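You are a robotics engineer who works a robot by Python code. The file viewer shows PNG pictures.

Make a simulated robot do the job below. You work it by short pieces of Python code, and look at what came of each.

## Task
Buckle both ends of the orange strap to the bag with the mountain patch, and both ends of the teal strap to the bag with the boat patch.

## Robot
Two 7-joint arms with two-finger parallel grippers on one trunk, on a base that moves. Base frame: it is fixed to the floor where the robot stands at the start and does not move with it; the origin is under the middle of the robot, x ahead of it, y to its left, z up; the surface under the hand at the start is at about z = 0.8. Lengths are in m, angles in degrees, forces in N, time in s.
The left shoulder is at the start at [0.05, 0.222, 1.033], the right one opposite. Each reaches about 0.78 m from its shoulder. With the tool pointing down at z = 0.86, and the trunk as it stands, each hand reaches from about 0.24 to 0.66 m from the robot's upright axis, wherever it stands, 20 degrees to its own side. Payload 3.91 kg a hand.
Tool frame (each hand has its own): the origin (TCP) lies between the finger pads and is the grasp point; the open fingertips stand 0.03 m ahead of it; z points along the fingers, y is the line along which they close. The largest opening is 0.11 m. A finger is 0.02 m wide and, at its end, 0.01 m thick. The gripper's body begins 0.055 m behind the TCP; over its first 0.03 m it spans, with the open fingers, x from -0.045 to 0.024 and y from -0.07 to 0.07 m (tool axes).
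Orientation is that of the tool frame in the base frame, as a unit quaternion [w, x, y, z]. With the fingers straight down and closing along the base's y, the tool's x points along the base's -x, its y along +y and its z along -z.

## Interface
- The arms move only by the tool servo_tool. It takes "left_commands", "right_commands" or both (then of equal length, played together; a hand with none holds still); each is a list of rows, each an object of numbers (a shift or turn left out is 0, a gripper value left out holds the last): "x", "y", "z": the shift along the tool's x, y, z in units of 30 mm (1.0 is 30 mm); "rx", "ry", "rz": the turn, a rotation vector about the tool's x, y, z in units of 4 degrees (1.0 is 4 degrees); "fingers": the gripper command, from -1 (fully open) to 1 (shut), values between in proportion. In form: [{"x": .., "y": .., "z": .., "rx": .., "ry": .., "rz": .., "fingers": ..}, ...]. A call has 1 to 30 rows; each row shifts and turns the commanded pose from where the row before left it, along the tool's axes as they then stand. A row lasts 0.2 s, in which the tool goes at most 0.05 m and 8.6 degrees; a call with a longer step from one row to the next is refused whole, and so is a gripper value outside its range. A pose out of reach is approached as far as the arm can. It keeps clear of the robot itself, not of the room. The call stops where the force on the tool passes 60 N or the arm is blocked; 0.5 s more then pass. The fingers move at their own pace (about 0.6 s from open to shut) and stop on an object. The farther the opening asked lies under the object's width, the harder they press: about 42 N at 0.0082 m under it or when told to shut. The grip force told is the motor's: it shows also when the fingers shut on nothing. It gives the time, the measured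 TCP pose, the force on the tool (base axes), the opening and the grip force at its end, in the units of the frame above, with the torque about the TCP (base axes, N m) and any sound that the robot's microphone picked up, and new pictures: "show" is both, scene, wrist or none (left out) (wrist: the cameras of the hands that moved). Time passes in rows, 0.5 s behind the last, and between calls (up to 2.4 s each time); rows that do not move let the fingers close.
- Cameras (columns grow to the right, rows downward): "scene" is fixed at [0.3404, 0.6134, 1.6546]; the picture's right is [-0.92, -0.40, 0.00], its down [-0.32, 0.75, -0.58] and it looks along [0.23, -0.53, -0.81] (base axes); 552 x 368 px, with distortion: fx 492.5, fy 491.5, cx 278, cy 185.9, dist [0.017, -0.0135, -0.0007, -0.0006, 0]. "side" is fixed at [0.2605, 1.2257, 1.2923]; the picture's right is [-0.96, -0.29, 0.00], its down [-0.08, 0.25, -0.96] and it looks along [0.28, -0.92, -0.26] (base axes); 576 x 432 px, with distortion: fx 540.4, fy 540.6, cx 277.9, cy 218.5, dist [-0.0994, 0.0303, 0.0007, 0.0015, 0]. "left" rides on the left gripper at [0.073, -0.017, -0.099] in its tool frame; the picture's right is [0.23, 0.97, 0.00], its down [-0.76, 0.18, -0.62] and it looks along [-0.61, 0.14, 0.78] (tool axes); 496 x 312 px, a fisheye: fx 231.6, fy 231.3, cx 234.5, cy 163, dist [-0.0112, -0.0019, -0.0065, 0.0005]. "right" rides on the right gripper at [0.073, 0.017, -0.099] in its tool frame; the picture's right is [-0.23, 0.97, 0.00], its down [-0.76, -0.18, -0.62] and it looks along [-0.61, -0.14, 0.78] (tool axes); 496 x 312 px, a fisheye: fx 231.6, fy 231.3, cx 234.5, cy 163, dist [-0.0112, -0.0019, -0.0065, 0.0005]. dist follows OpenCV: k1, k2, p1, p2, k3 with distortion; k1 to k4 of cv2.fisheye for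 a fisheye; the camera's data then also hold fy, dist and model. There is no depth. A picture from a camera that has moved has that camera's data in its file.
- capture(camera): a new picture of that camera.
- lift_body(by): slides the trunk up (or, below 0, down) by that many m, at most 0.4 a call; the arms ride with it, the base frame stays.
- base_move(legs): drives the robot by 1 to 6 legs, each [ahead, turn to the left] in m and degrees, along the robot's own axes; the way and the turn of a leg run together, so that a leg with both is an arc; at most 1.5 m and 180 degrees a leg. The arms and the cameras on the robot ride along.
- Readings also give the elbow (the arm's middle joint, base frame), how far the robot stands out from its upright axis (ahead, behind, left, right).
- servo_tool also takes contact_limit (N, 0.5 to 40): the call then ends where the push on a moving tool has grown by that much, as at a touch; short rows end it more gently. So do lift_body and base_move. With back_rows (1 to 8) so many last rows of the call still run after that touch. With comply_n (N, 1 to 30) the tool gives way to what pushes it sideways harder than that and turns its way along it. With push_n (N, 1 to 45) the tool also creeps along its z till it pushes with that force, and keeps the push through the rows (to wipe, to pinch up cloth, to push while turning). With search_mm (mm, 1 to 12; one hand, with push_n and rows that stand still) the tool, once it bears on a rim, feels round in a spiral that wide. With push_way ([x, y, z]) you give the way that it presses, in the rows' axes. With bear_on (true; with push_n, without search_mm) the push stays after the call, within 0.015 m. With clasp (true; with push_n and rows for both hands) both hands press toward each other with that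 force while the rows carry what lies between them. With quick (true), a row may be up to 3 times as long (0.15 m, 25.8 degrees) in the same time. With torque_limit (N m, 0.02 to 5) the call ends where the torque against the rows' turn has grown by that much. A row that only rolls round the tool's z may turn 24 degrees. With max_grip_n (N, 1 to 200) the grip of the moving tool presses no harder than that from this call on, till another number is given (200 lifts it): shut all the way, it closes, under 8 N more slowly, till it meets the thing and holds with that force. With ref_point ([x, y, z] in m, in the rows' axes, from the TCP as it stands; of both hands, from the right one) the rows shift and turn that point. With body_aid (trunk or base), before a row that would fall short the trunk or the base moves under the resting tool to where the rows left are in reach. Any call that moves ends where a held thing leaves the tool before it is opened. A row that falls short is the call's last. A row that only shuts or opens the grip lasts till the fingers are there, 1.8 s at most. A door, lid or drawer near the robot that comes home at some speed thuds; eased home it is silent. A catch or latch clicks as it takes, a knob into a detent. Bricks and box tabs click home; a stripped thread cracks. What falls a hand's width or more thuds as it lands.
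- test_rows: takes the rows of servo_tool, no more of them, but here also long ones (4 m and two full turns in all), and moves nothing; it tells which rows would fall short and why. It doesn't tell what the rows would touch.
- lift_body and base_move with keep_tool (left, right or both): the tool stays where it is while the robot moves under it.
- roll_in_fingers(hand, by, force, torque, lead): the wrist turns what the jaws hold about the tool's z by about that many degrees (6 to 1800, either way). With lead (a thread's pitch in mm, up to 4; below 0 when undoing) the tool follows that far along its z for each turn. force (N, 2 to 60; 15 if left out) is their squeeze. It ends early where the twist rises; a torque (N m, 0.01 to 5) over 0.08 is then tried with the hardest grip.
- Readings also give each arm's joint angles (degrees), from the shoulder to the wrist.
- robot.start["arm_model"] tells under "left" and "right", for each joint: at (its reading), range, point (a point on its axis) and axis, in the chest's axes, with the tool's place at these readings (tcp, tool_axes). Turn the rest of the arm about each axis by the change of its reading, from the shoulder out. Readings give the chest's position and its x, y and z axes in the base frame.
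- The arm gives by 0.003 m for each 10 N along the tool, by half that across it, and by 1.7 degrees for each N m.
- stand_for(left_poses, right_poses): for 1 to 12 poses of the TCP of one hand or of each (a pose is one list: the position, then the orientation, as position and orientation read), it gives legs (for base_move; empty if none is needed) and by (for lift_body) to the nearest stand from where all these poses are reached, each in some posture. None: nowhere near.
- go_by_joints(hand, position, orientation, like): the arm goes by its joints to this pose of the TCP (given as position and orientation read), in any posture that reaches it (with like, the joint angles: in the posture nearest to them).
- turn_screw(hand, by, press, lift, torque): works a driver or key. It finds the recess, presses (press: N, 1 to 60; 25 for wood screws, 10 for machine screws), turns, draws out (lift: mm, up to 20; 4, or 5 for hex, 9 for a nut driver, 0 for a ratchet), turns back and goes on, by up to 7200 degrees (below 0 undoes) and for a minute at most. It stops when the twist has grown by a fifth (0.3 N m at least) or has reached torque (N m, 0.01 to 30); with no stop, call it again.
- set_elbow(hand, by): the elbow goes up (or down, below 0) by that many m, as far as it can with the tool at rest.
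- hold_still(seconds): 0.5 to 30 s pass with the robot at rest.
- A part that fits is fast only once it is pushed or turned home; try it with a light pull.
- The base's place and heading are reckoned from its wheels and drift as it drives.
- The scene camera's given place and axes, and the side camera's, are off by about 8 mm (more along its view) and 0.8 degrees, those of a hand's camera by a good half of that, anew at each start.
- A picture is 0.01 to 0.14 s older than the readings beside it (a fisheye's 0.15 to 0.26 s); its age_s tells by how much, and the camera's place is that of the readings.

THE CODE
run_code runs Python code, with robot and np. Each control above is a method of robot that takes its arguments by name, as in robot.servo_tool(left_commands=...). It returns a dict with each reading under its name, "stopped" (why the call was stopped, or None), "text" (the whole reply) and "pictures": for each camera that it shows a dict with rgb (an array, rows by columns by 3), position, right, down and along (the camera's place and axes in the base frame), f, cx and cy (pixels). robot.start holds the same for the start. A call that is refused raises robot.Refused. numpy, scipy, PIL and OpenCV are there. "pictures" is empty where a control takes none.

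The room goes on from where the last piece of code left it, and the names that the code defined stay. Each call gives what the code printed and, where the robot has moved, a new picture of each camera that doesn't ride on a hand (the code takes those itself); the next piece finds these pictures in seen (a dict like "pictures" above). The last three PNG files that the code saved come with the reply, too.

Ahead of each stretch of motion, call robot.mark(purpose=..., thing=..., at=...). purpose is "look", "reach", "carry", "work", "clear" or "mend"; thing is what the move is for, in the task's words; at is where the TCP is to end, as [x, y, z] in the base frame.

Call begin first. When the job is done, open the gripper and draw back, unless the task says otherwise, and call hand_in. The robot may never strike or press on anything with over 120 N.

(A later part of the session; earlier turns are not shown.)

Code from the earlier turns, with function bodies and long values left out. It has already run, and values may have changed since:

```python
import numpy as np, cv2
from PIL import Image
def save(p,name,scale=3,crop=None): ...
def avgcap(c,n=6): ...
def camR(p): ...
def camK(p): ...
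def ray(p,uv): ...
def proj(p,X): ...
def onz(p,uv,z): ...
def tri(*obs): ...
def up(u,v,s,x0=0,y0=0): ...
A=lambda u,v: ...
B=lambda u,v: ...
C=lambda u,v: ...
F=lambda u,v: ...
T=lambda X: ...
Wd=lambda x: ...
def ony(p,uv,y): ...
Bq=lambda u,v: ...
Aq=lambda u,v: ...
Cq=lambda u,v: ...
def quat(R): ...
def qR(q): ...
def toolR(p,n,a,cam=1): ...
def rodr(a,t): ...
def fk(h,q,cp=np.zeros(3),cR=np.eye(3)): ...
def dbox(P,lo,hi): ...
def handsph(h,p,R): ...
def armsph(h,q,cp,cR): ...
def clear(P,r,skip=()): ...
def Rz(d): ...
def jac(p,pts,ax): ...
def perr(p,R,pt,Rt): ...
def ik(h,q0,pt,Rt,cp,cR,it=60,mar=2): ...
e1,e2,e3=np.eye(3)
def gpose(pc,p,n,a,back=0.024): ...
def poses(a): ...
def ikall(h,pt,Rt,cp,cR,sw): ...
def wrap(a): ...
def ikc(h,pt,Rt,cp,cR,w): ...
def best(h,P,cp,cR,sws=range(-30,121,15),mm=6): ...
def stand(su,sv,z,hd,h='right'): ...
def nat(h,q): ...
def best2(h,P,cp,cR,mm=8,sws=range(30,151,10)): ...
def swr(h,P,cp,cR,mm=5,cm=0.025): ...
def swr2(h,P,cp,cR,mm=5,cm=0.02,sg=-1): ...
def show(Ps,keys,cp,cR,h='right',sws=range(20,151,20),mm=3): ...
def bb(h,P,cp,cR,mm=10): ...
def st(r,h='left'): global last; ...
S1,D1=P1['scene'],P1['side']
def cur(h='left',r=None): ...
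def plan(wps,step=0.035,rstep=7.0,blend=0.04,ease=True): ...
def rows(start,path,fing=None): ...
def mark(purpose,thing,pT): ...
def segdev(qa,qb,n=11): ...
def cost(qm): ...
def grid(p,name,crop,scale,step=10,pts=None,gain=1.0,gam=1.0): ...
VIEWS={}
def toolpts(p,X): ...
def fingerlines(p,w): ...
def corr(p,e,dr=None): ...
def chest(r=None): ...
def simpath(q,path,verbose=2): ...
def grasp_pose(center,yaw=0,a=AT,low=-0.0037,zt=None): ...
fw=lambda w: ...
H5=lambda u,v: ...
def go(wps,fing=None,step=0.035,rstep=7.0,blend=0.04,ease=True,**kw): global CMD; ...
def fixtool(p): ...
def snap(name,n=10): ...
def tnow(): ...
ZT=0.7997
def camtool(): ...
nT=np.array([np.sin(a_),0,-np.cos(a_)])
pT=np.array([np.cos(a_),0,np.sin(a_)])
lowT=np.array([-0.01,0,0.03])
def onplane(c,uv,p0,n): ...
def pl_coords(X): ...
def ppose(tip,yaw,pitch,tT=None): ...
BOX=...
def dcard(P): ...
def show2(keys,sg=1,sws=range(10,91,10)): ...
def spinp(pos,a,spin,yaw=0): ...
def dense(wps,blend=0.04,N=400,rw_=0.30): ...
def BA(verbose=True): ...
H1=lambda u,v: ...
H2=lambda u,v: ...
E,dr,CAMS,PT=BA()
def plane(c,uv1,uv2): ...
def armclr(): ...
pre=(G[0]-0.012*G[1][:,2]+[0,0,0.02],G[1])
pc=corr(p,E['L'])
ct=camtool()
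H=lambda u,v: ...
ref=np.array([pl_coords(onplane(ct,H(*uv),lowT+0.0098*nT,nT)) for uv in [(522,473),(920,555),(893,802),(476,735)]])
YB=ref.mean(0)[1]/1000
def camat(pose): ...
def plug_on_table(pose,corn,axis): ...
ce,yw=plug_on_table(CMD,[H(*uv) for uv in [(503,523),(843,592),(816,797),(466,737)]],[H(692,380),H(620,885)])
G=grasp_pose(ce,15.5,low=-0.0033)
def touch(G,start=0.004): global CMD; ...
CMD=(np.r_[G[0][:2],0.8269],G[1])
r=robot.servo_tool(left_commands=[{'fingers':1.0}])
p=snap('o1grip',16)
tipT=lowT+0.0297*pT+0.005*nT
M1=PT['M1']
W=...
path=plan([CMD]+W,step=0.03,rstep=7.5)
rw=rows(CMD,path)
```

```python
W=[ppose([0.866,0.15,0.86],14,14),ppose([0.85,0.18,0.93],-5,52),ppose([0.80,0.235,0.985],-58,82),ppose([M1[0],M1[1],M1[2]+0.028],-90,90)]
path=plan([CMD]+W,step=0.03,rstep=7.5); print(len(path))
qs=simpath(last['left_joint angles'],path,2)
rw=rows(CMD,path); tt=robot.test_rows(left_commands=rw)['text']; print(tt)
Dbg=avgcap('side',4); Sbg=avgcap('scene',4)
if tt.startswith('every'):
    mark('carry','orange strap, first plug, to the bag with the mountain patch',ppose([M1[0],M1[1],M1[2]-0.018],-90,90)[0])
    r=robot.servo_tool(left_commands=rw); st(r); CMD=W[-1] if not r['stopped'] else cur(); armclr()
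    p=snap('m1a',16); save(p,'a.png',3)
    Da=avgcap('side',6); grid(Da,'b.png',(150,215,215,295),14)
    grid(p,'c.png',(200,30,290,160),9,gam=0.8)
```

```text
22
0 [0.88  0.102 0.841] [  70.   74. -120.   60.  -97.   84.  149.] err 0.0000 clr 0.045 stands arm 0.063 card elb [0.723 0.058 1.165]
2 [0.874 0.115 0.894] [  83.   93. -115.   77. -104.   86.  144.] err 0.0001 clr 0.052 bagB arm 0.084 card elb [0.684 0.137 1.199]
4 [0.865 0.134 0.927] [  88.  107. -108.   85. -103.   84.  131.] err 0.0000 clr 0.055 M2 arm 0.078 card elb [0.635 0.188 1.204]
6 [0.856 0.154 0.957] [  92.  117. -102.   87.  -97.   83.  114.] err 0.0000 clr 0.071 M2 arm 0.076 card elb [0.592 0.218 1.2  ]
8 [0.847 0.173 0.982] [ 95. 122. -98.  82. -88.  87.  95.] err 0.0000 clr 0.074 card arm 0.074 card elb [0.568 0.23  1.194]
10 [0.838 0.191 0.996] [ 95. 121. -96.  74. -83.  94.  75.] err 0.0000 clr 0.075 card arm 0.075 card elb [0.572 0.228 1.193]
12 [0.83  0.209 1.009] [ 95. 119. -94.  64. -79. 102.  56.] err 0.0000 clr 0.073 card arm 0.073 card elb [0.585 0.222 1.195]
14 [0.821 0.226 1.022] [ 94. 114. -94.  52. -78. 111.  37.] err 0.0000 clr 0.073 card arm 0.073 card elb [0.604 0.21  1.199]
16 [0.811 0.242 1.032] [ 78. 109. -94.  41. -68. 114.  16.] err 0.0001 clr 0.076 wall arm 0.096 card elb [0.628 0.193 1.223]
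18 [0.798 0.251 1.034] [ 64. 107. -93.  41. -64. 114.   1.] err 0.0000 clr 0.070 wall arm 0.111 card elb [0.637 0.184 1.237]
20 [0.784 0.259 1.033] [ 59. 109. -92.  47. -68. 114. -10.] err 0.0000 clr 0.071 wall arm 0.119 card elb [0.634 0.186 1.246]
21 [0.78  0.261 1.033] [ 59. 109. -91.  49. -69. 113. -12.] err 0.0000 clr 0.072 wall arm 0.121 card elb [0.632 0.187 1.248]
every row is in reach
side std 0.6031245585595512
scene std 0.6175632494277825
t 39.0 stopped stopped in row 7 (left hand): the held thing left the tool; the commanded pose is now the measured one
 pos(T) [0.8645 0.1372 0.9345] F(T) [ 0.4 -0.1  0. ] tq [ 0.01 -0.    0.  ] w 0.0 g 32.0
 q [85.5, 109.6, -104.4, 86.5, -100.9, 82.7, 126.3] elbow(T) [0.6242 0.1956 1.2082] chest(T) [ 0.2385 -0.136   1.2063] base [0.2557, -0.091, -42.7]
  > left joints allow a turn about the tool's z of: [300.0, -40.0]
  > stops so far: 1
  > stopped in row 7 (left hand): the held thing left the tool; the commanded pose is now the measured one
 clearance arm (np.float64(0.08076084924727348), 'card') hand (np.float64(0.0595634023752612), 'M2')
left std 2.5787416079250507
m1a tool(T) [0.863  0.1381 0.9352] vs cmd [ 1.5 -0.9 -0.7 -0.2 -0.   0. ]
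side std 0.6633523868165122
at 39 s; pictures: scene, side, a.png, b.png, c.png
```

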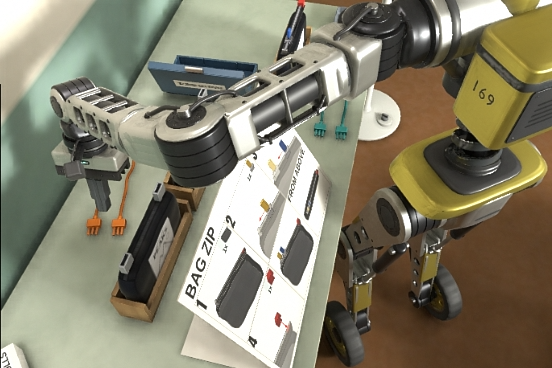

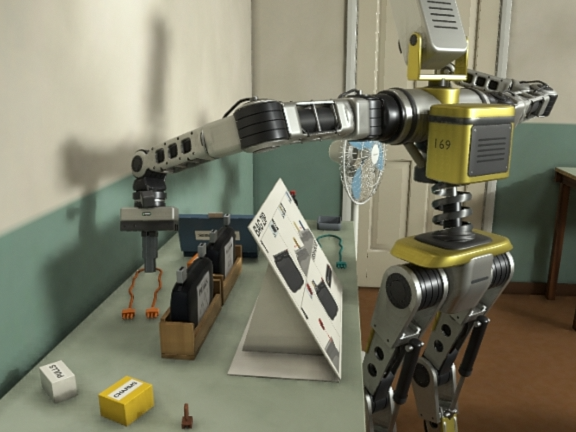

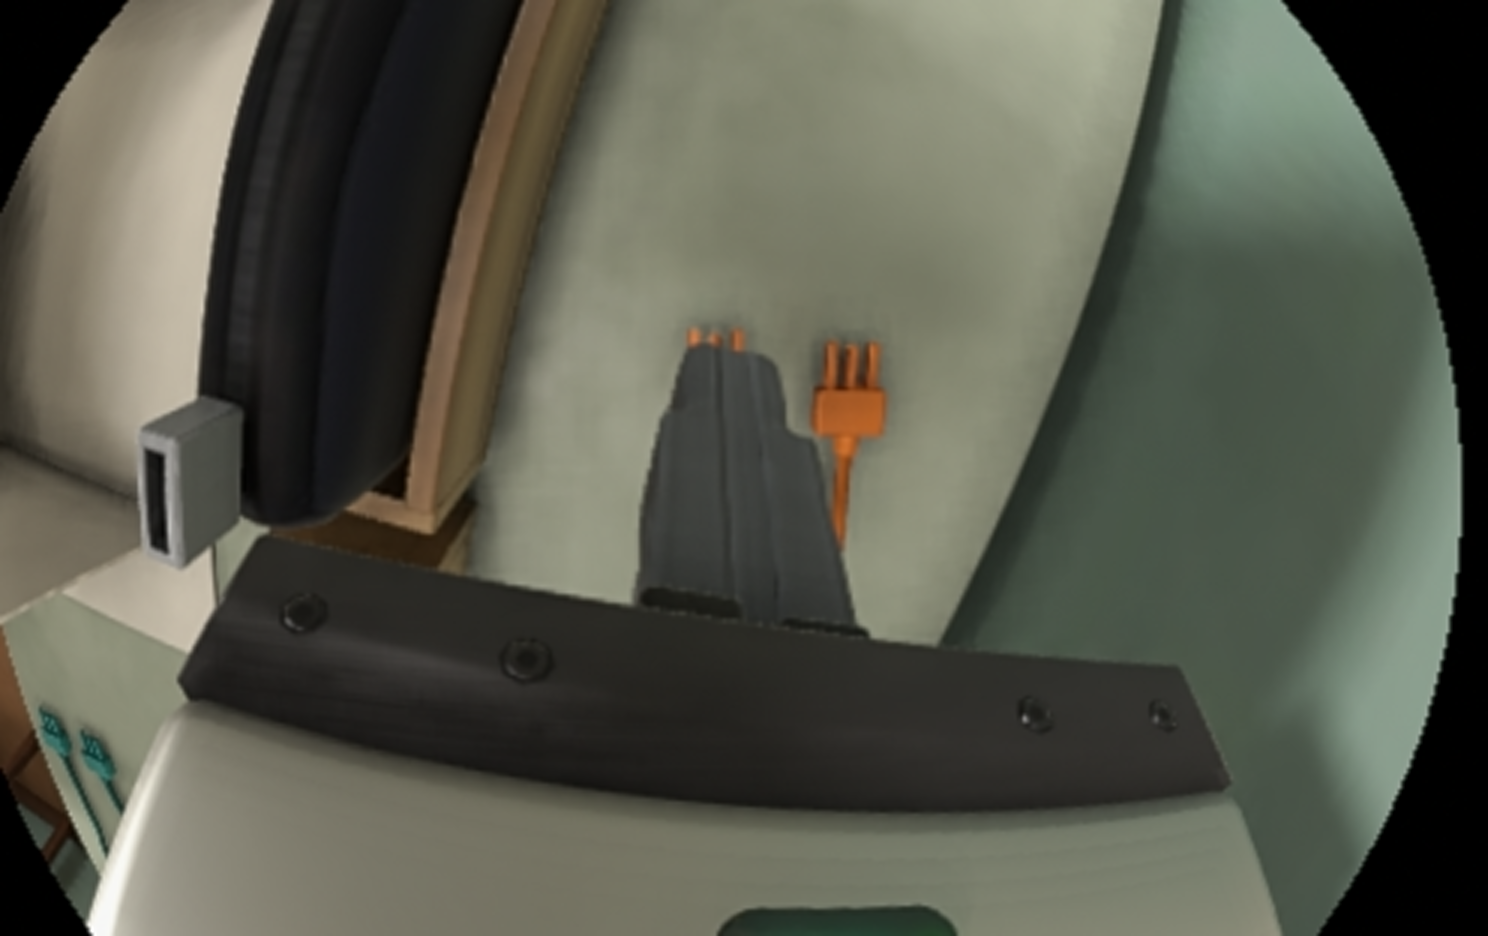

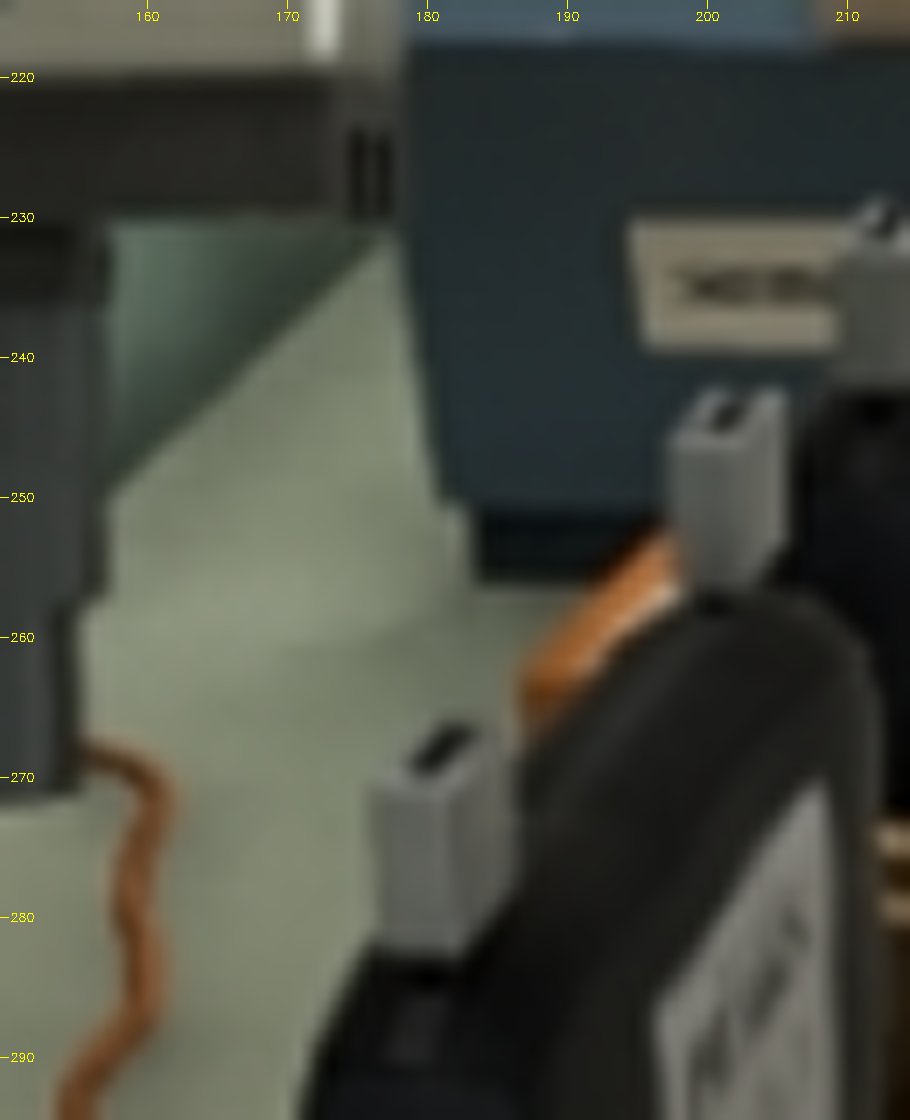

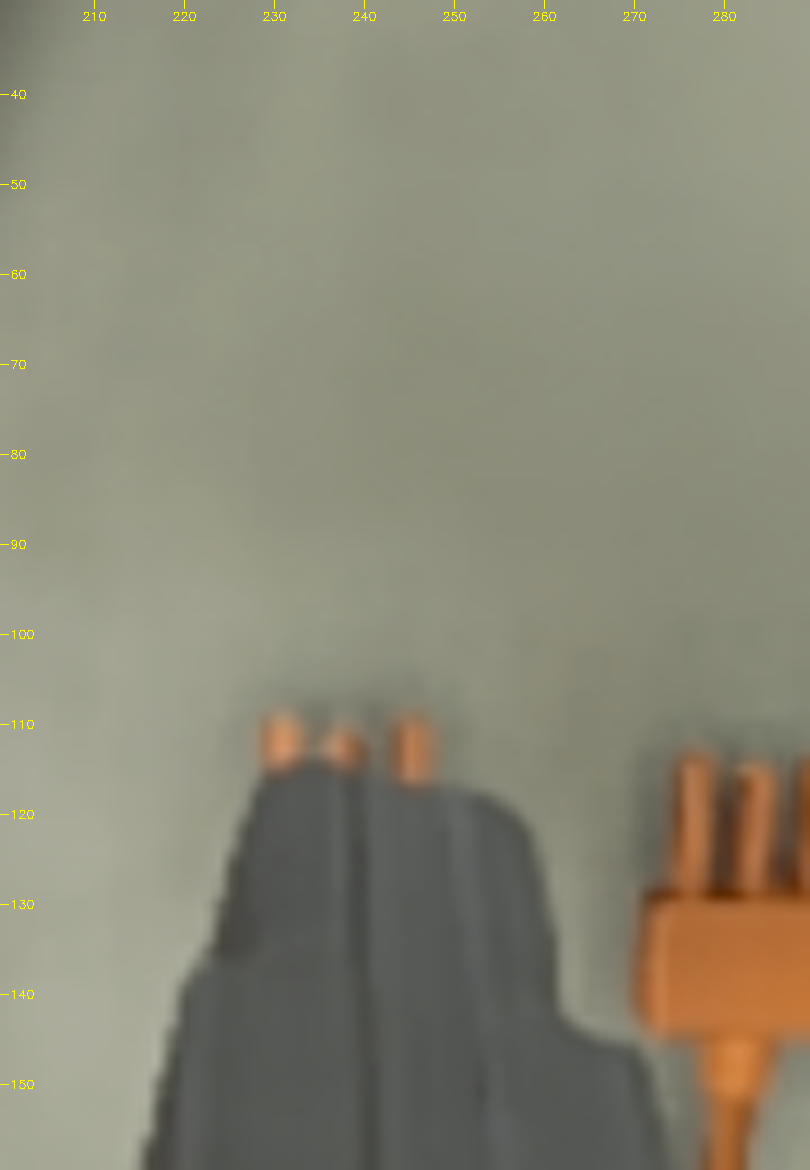

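```python
print(r['text'])
c=camat(CMD); H9=lambda u,v:up(u,v,9,200,30)
a,b=[onz(c,H9(*uv),ZT+0.005) for uv in [(283,712),(413,713)]]; print(a,b,(a+b)/2,np.degrees(np.arctan2(*(b-a)[1::-1])))
print(onz(c,F(850,412),ZT+0.0098))
Sa=avgcap('scene',6)
im=np.hstack([cv2.resize(x['rgb'][150:245,75:145],None,fx=10,fy=10,interpolation=cv2.INTER_CUBIC) for x in (S1,Sa)]); Image.fromarray(im).save('a.png')
im=np.hstack([cv2.resize(x['rgb'][255:330,115:170],None,fx=12,fy=12,interpolation=cv2.INTER_CUBIC) for x in (D1,Da)]); Image.fromarray(im).save('b.png')
grid(Dbg,'c.png',(115,250,180,330),14,gam=0.7)
```

```text
time_s: 39.0
left_position: [0.828, 0.2838, 0.9345]
left_orientation: [-0.127, 0.608, 0.78, 0.081]
left_wrist_force: [0.4, 0.0, 0.0]
left_torque: [0.01, 0.0, 0.0]
left_width: 0.0
left_grip_force: 32.0
left_joint angles: [85.5, 109.6, -104.4, 86.5, -100.9, 82.7, 126.3]
left_elbow: [0.5813, 0.3, 1.2082]
right_position: [0.2682, -0.5377, 1.1209]
right_orientation: [-0.001, 0.366, 0.931, 0.002]
right_wrist_force: [-0.1, -0.3, -0.1]
right_torque: [0.0, -0.02, 0.03]
right_width: 0.11
right_grip_force: 0.1
right_joint angles: [113.9, 81.1, -92.1, 127.5, -73.6, 104.6, -131.6]
right_elbow: [-0.0123, -0.5432, 1.231]
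left joints allow a turn about the tool's z of: [300.0, -40.0]
trunk travel left (down, up): [-0.45, 0.032]
robot x, y, heading: [0.2557, -0.091, -42.7]
stands out: [0.358, 0.293, 0.716, 0.576]
chest position: [0.2583, -0.093, 1.2063]
chest axes: [[0.7331, -0.6801, -0.0008], [0.6801, 0.7331, -0.0002], [0.0007, -0.0004, 1.0]]
stops so far: 1
stopped in row 7 (left hand): the held thing left the tool; the commanded pose is now the measured one
[0.8594 0.1447 0.8047] [0.8741 0.149  0.8047] [0.8668 0.1469 0.8047] 16.38436278795528
[0.9225 0.1325 0.8095]
scene std 0.6834929904783873
at 39 s; pictures: a.png, b.png, c.png
```

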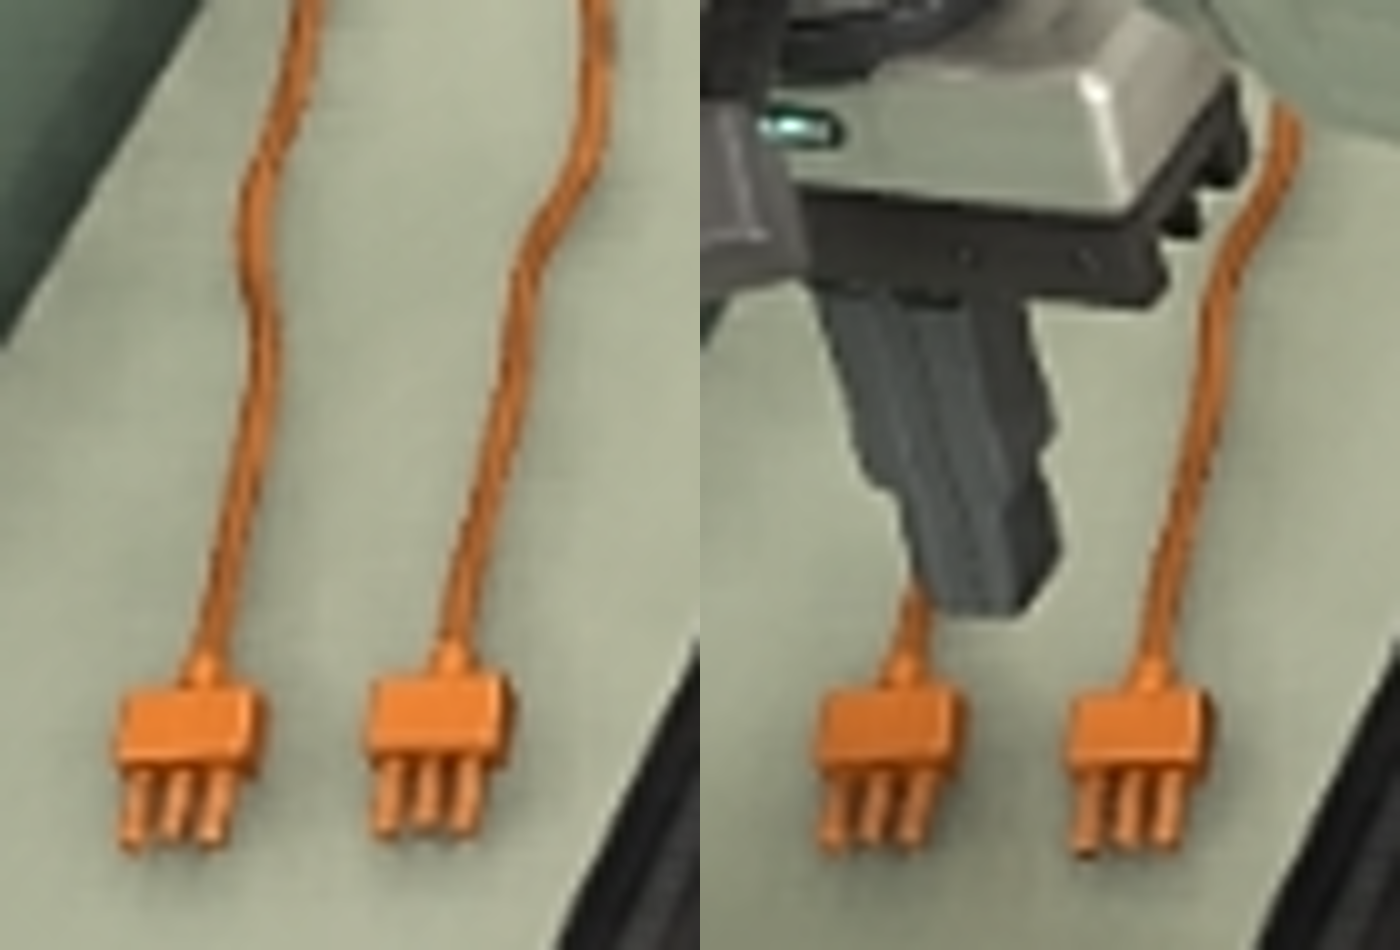

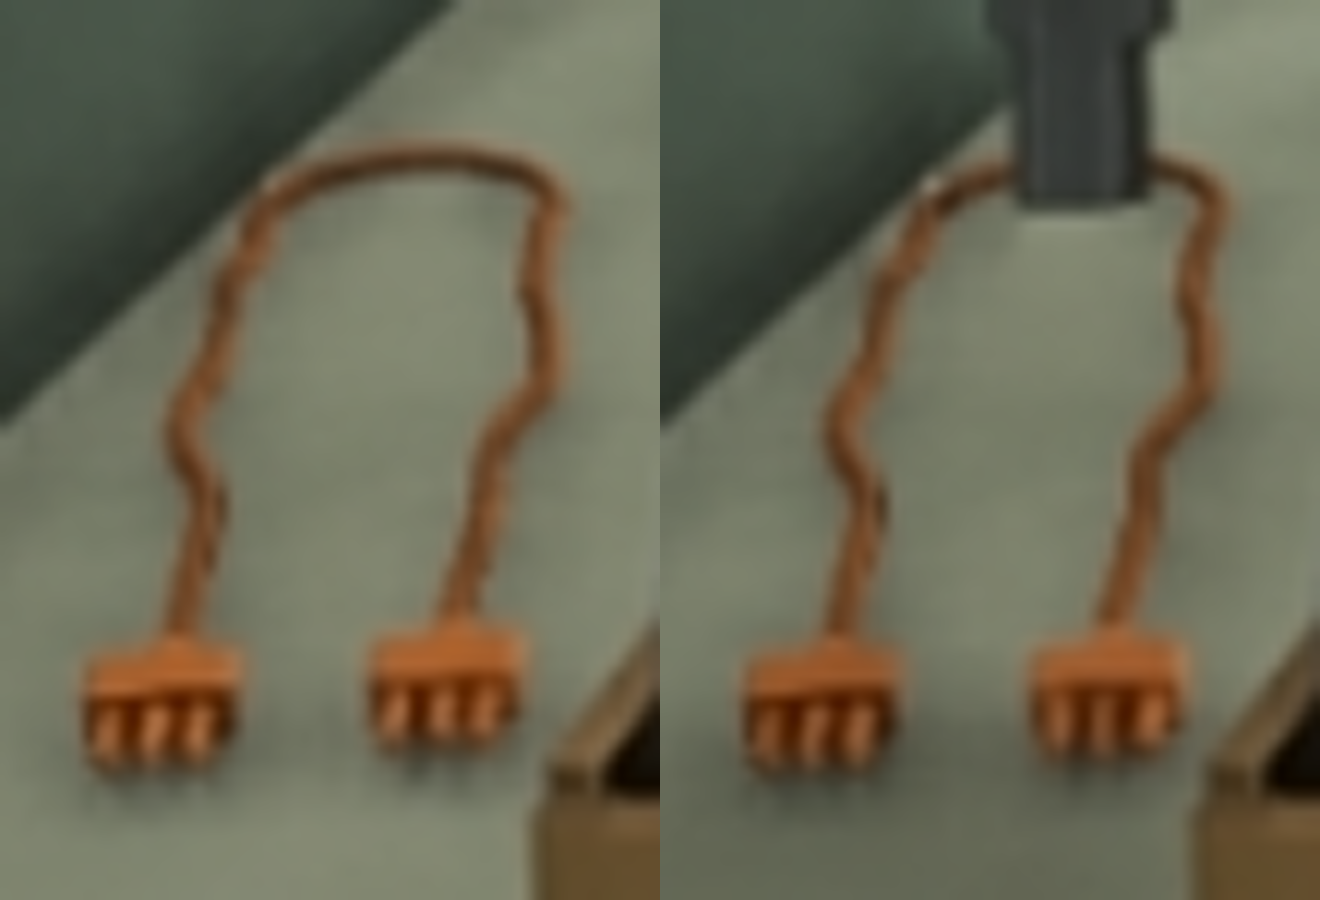

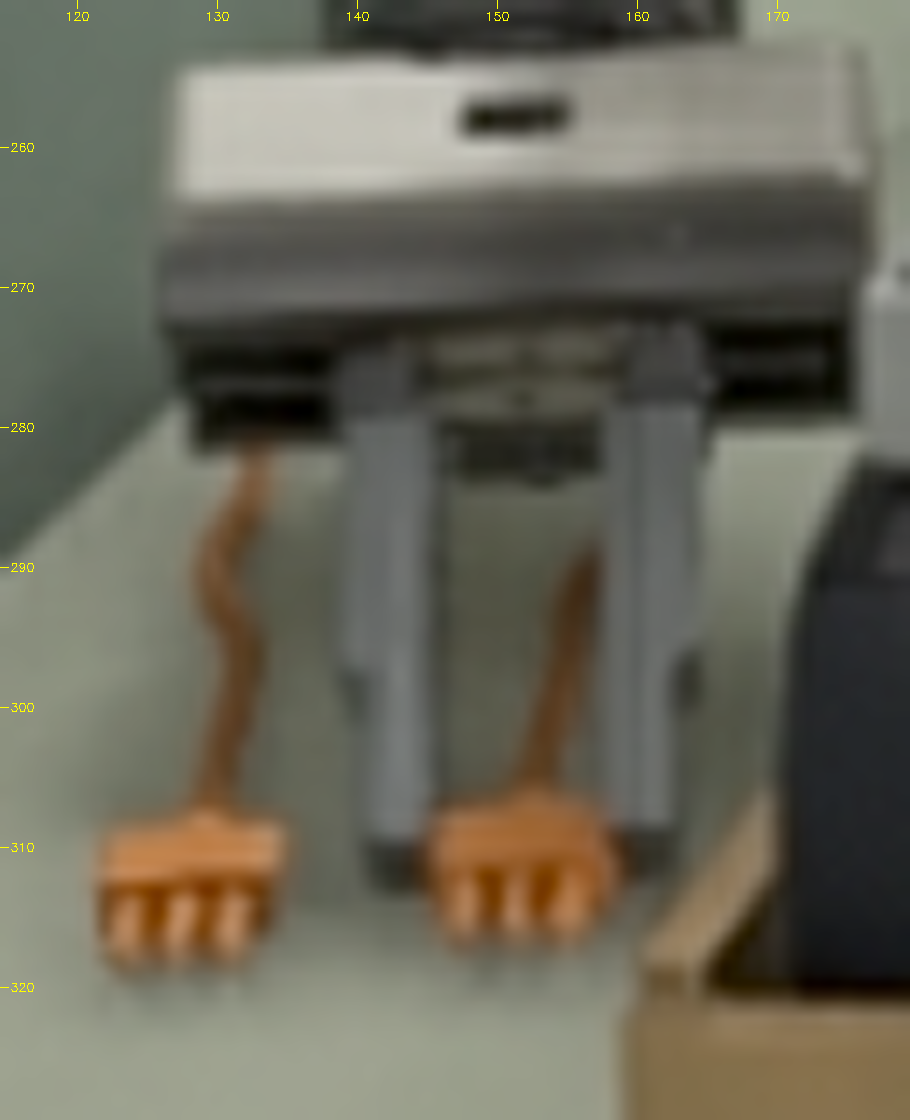

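```python
ce=np.array([0.8668,0.1469,0.81])-0.0268*(Rz(16.3)@e2); print(ce)
G=grasp_pose(ce,16,low=-0.0025); pre=(G[0]-0.008*G[1][:,2]+[0,0,0.016],G[1])
path=plan([CMD,pre],step=0.025,rstep=6); qs=simpath(last['left_joint angles'],path,1)
mark('mend','orange strap, first plug: grip it anew',G[0])
r=go([pre],fing=fw(0.038),step=0.025,rstep=6); armclr()
p=snap('o1pre2'); grid(p,'b.png',(170,70,300,180),10,gam=0.8)
grid(VIEWS['m1a'],'a.png',(35,125,95,195),14,gam=0.8)
```

```text
[0.8743 0.1212 0.81  ]
0 [0.866 0.134 0.927] [  85.  107. -106.   86. -102.   83.  129.] err 0.0000 clr 0.056 M2 arm 0.081 card elb [0.635 0.189 1.207]
1 [0.869 0.127 0.913] [  83.  102. -109.   83. -103.   84.  135.] err 0.0000 clr 0.053 M2 arm 0.082 card elb [0.654 0.172 1.205]
2 [0.871 0.12  0.899] [  81.   96. -111.   80. -104.   85.  140.] err 0.0000 clr 0.051 bagM arm 0.084 card elb [0.673 0.151 1.201]
3 [0.874 0.114 0.885] [  79.   90. -114.   76. -103.   85.  144.] err 0.0000 clr 0.048 bagB arm 0.081 card elb [0.692 0.127 1.195]
4 [0.877 0.107 0.87 ] [  76.   84. -117.   70. -102.   86.  147.] err 0.0000 clr 0.048 bagB arm 0.075 card elb [0.708 0.098 1.185]
5 [0.88  0.1   0.856] [  73.   76. -119.   63.  -99.   87.  149.] err 0.0001 clr 0.048 wall arm 0.067 card elb [0.721 0.067 1.171]
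6 [0.881 0.097 0.849] [  71.   72. -120.   58.  -97.   88.  150.] err 0.0000 clr 0.044 wall arm 0.061 card elb [0.726 0.05  1.162]
t 40.9 stopped None
 pos(T) [0.8798 0.0986 0.8477] F(T) [ 0.4  0.6 -0.2] tq [-0.01 -0.02  0.01] w 0.0379 g 0.0
 q [69.2, 73.1, -117.4, 58.8, -98.5, 88.6, 150.1] elbow(T) [0.7227 0.0535 1.1619] chest(T) [ 0.2373 -0.135   1.2057] base [0.2555, -0.0909, -42.8]
  > left joints allow a turn about the tool's z of: [320.0, -20.0]
  > stops so far: 1
 err mm/deg [ 1.5 -1.6  1.1 -0.3  0.2 -0.1]
 clearance arm (np.float64(0.04632830654650725), 'wall') hand (np.float64(0.04798281637323591), 'stands')
left std 2.99914236532324
o1pre2 tool(T) [0.8777 0.0997 0.8493] vs cmd [ 3.6 -2.7 -0.5 -0.4  0.1 -0.2]
at 41 s; pictures: scene, side, b.png, a.png
```

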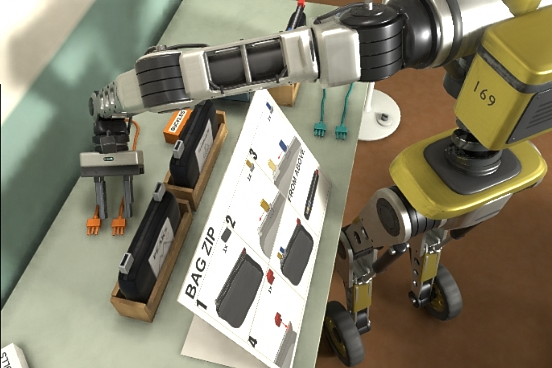

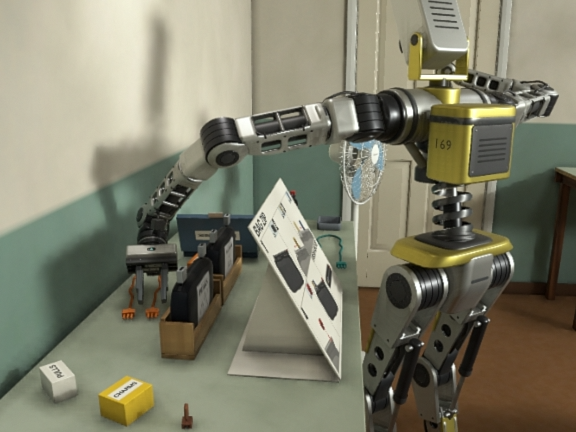

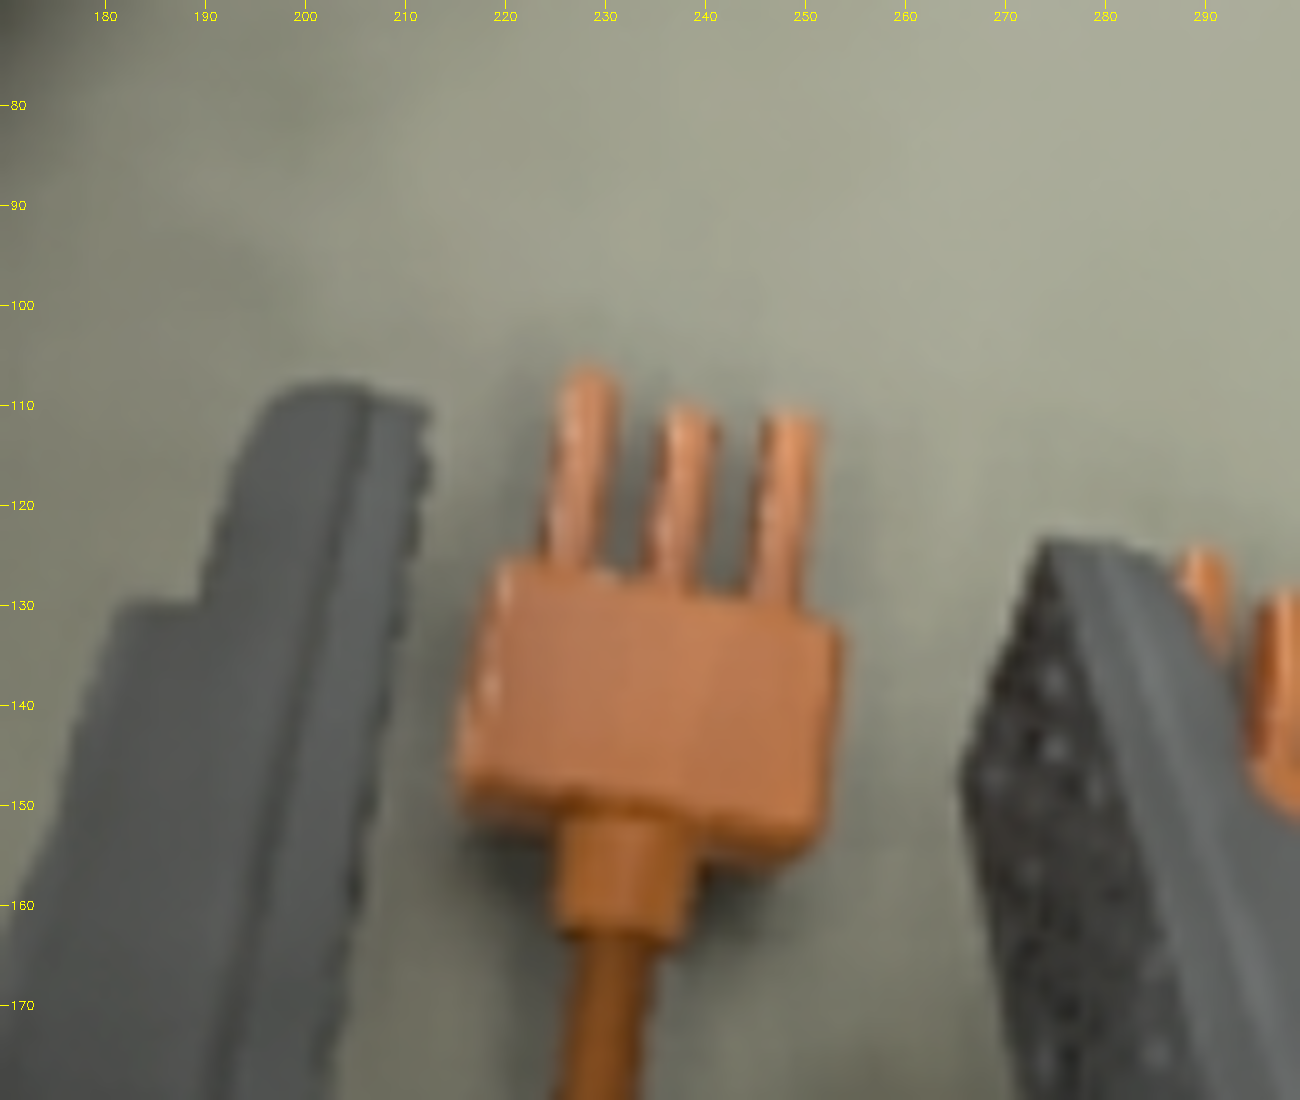

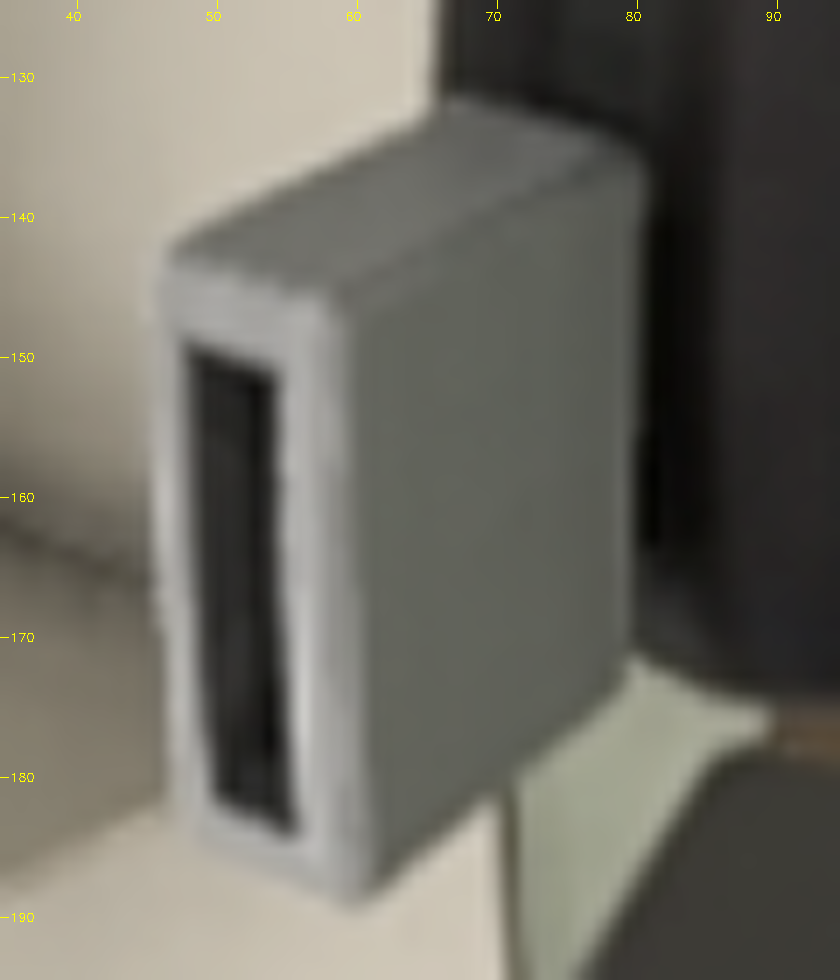

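```python
CMD=(CMD[0]-[0.0018,-0.002,0.0002],CMD[1])
ce,yw=plug_on_table(CMD,[H(*uv) for uv in [(496,556),(847,626),(820,845),(452,778)]],[H(690,406),H(615,940)])
G=grasp_pose(ce,16,low=-0.0026); print(G[0])
def touch(G,start=0.002):
    global CMD
    top=(G[0]+[0,0,start],G[1]); path=plan([CMD,top],step=0.005,rstep=2,ease=False)
    path+=[(top[0]-[0,0,d],G[1]) for d in np.arange(1,8)*0.001]
    r=robot.servo_tool(left_commands=rows(CMD,path),contact_limit=2.5); st(r)
    CMD=(G[0]-[0,0,0.0008],G[1]); return r
r=touch(G)
p=snap('o1touch2'); grid(p,'a.png',(170,70,300,180),6,gam=0.8)
if r['stopped'] and abs(T(r['left_position'])[2]-0.827)<0.0025:
    r=robot.servo_tool(left_commands=[{'fingers':1.0}]); st(r)
    p=snap('o1grip2'); grid(p,'b.png',(170,70,300,180),10,gam=0.8)
    mark('carry','orange strap, first plug, to the bag with the mountain patch',ppose([M1[0],M1[1],M1[2]-0.018],-90,90)[0])
    r=go([(CMD[0]+[0,-0.002,0.02],CMD[1])],step=0.006)
    p=snap('o1lift'); grid(p,'c.png',(170,70,300,180),10,gam=0.8)
```

```text
centre [0.8737 0.1203 0.8095] w 0.026483580796520377 yaw 16.30794030290163 16.871872294672855
[0.879  0.1019 0.8276]
t 43.3 stopped stopped in row 10 (left hand): the force on the tool changed by as much as was asked; the commanded pose now lies on the row's line, as far along as the tool got
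 pos(T) [0.8795 0.1008 0.8273] F(T) [ 0.2 -1.2  0. ] tq [0.01 0.01 0.02] w 0.0379 g 0.0
 q [65.6, 69.7, -118.4, 54.2, -95.6, 85.1, 149.3] elbow(T) [0.7254 0.0391 1.1468] chest(T) [ 0.2365 -0.136   1.2044] base [0.2555, -0.0909, -42.8]
  > left joints allow a turn about the tool's z of: [320.0, -20.0]
  > stops so far: 1
  > stopped in row 10 (left hand): the force on the tool changed by as much as was asked; the commanded pose now lies on the row's line, as far along as the tool got
left std 4.716790752389239
o1touch2 tool(T) [0.8791 0.1007 0.8273] vs cmd [-0.1  1.2 -0.5 -0.3  0.1 -0. ]
t 43.9 stopped None
 pos(T) [0.8795 0.1009 0.8273] F(T) [ 0.7 -0.5  0.3] tq [-0.05  0.03 -0.03] w 0.0257 g 41.9
 q [65.6, 69.7, -118.3, 54.2, -95.6, 85.0, 149.3] elbow(T) [0.7254 0.0391 1.1468] chest(T) [ 0.2366 -0.1359  1.2044] base [0.2555, -0.0909, -42.8]
  > left joints allow a turn about the tool's z of: [320.0, -20.0]
  > stops so far: 1
left std 2.6665619129179903
o1grip2 tool(T) [0.8791 0.1008 0.8273] vs cmd [-0.1  1.1 -0.5 -0.3  0.1 -0. ]
t 45.2 stopped None
 pos(T) [0.8804 0.0989 0.8477] F(T) [-0.3  0.5  0.4] tq [-0.04  0.01  0.02] w 0.0257 g 42.0
 q [69.2, 72.8, -117.8, 58.4, -98.2, 88.2, 149.9] elbow(T) [0.7247 0.054  1.1604] chest(T) [ 0.2366 -0.1359  1.2044] base [0.2555, -0.0909, -42.8]
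  > left joints allow a turn about the tool's z of: [320.0, -20.0]
  > stops so far: 1
 err mm/deg [-1.4  1.  -0.9 -0.2  0.3  0.1]
left std 4.101886624689277
o1lift tool(T) [0.8795 0.0987 0.848 ] vs cmd [-0.5  1.2 -1.1 -0.2  0.2 -0. ]
at 45 s; pictures: scene, side, a.png, b.png, c.png
```

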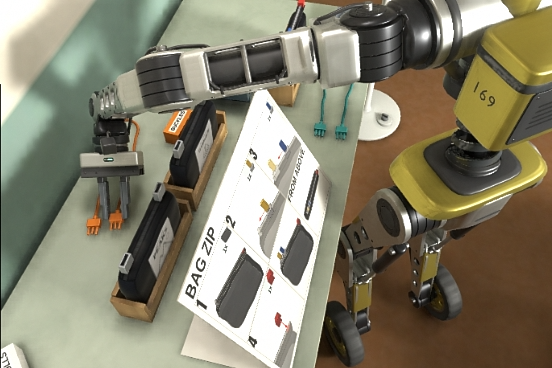

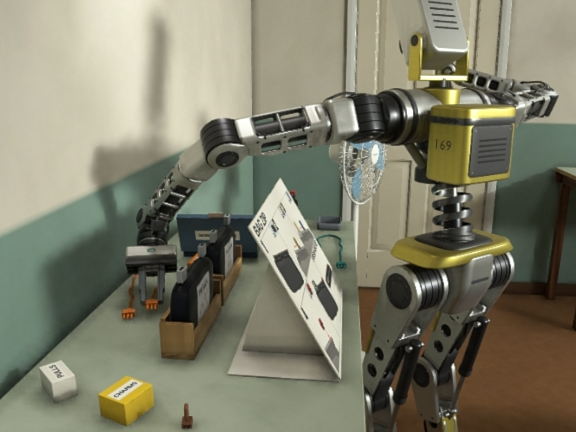

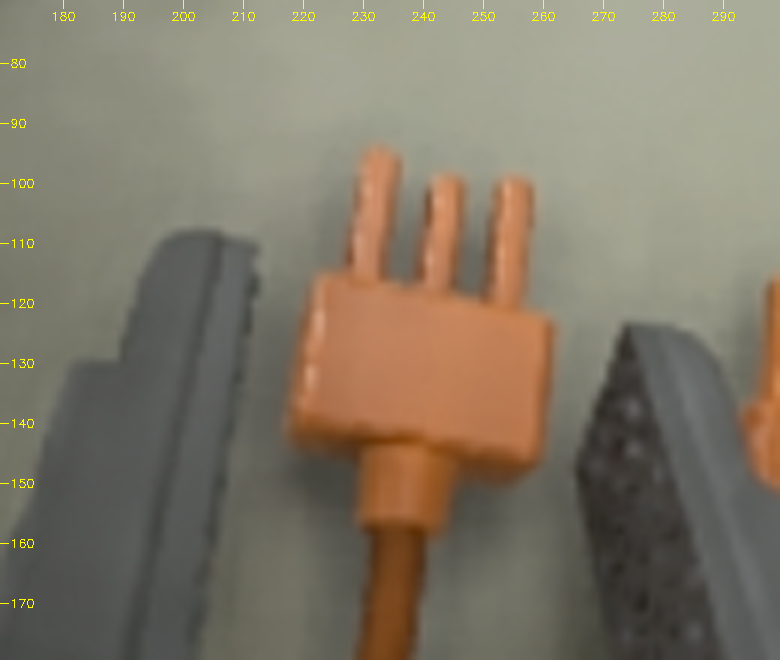

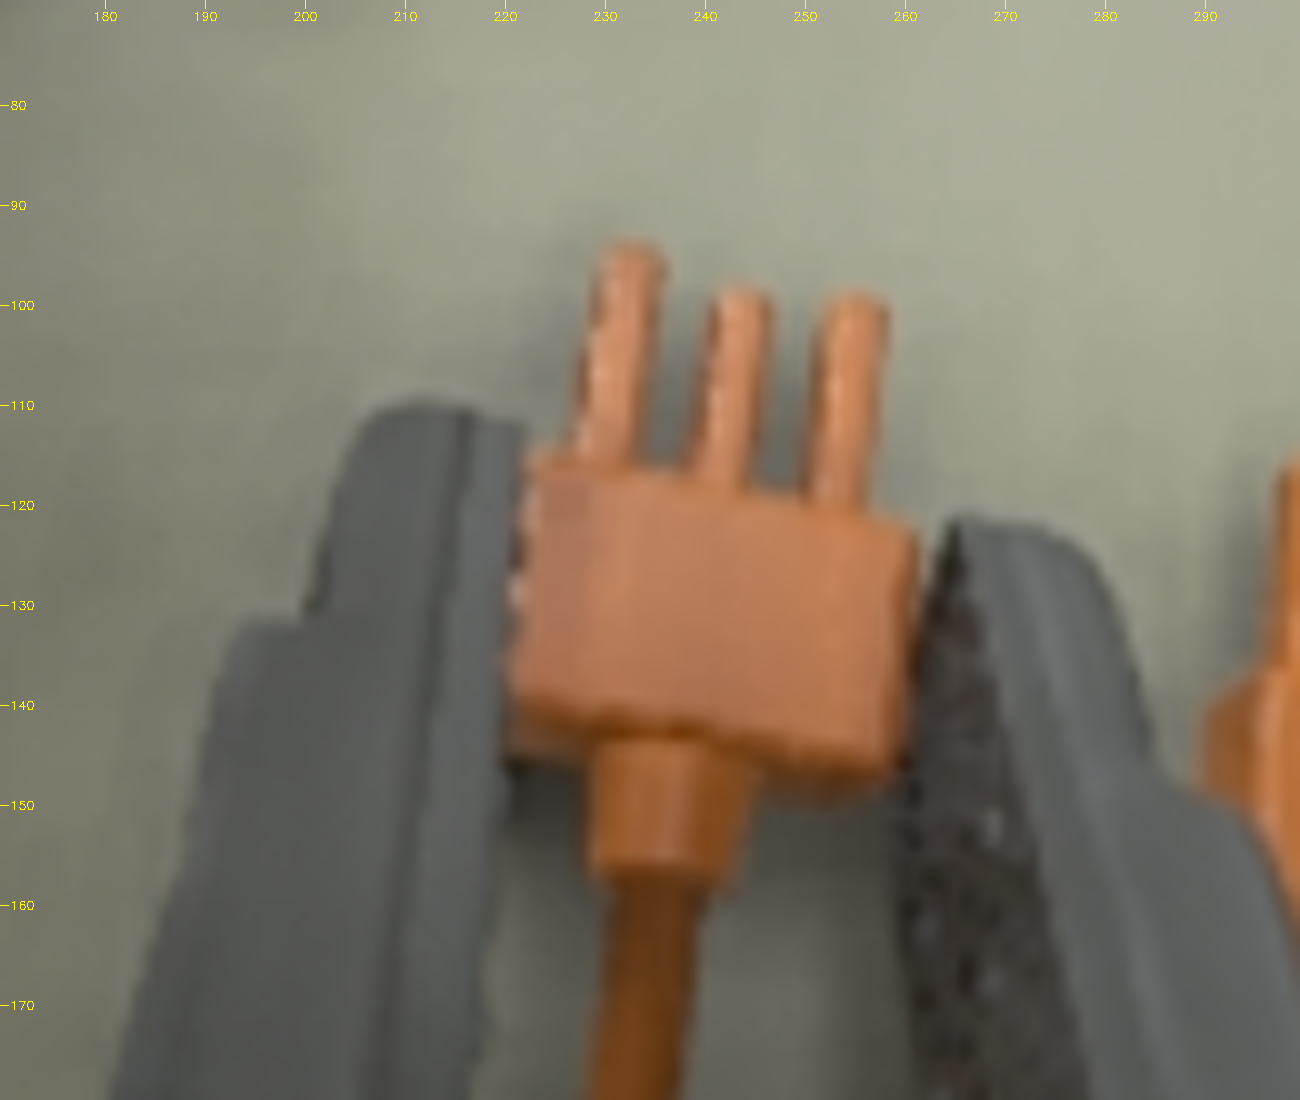

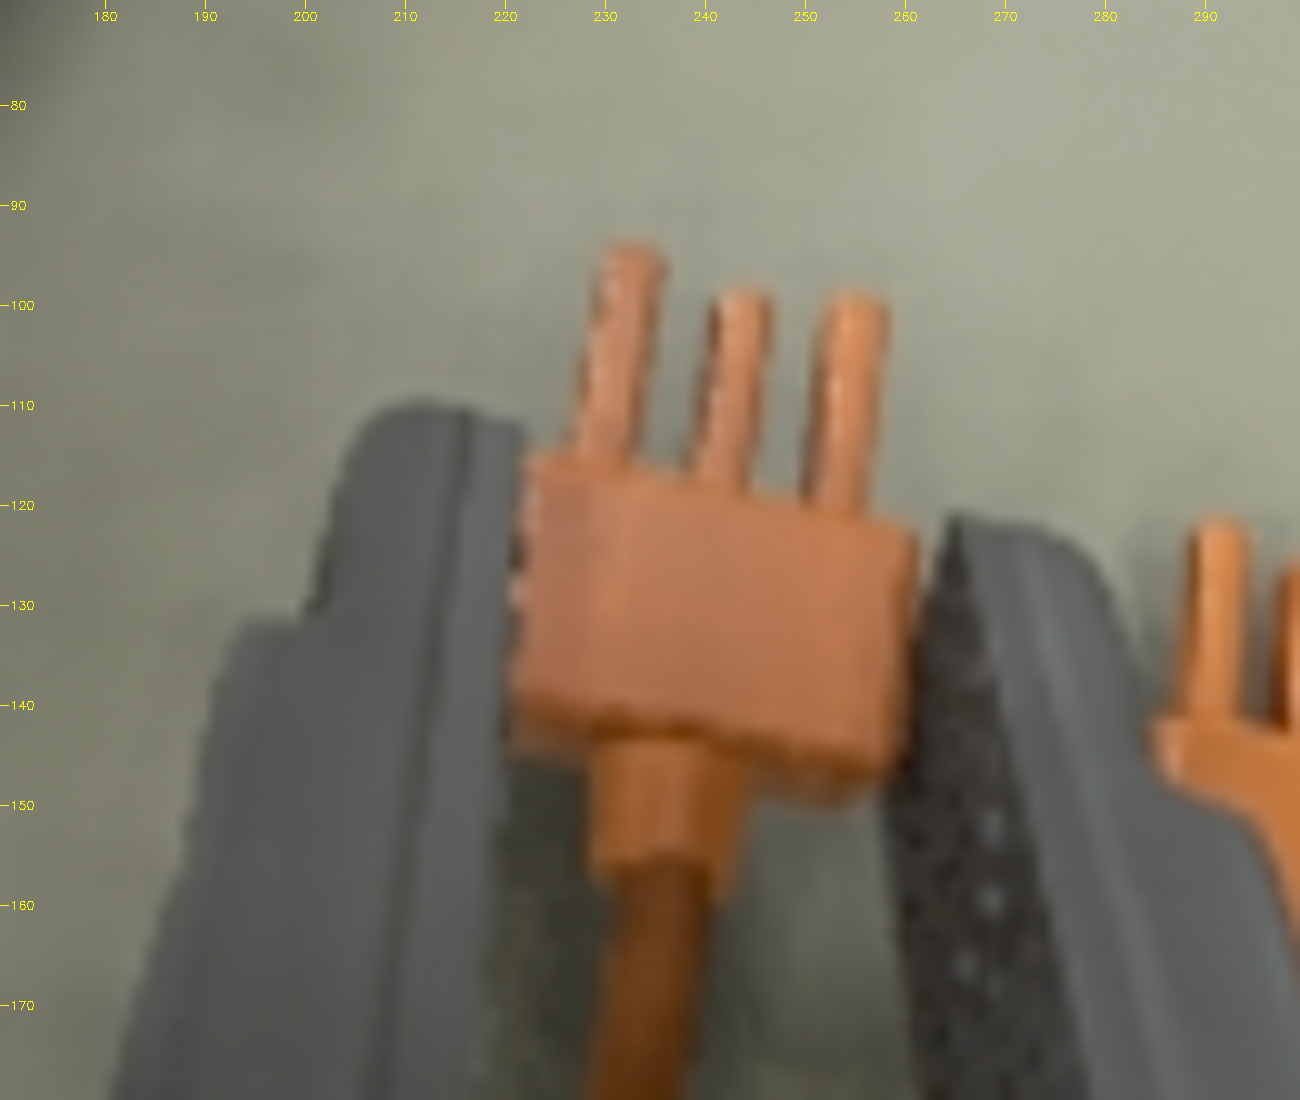

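```python
tipT=lowT+0.0316*pT+0.005*nT
r=go([ppose([0.866,0.15,0.865],14,12),ppose([0.845,0.185,0.94],-10,54)],step=0.015,rstep=5); armclr()
p=snap('m1b',16); save(p,'a.png',3); grid(p,'c.png',(170,70,300,180),10,gam=0.8)
```

```text
t 48.5 stopped None
 pos(T) [0.8445 0.1722 0.9902] F(T) [-0.8  0.7  0.4] tq [0.03 0.04 0.  ] w 0.0257 g 42.2
 q [90.9, 123.5, -94.3, 84.1, -86.1, 86.1, 93.1] elbow(T) [0.5614 0.2345 1.1999] chest(T) [ 0.2371 -0.1358  1.2024] base [0.2555, -0.091, -42.8]
  > left joints allow a turn about the tool's z of: [260.0, -80.0]
  > stops so far: 1
 err mm/deg [-1.3  2.4  1.7 -0.   0.1 -0. ]
 clearance arm (np.float64(0.07977858144903814), 'card') hand (np.float64(0.1054834969621902), 'M2')
left std 4.544250105007886
m1b tool(T) [0.8415 0.1736 0.9912] vs cmd [ 1.6  1.   0.7  0.   0.2 -0.1]
at 48 s; pictures: scene, side, a.png, c.png
```

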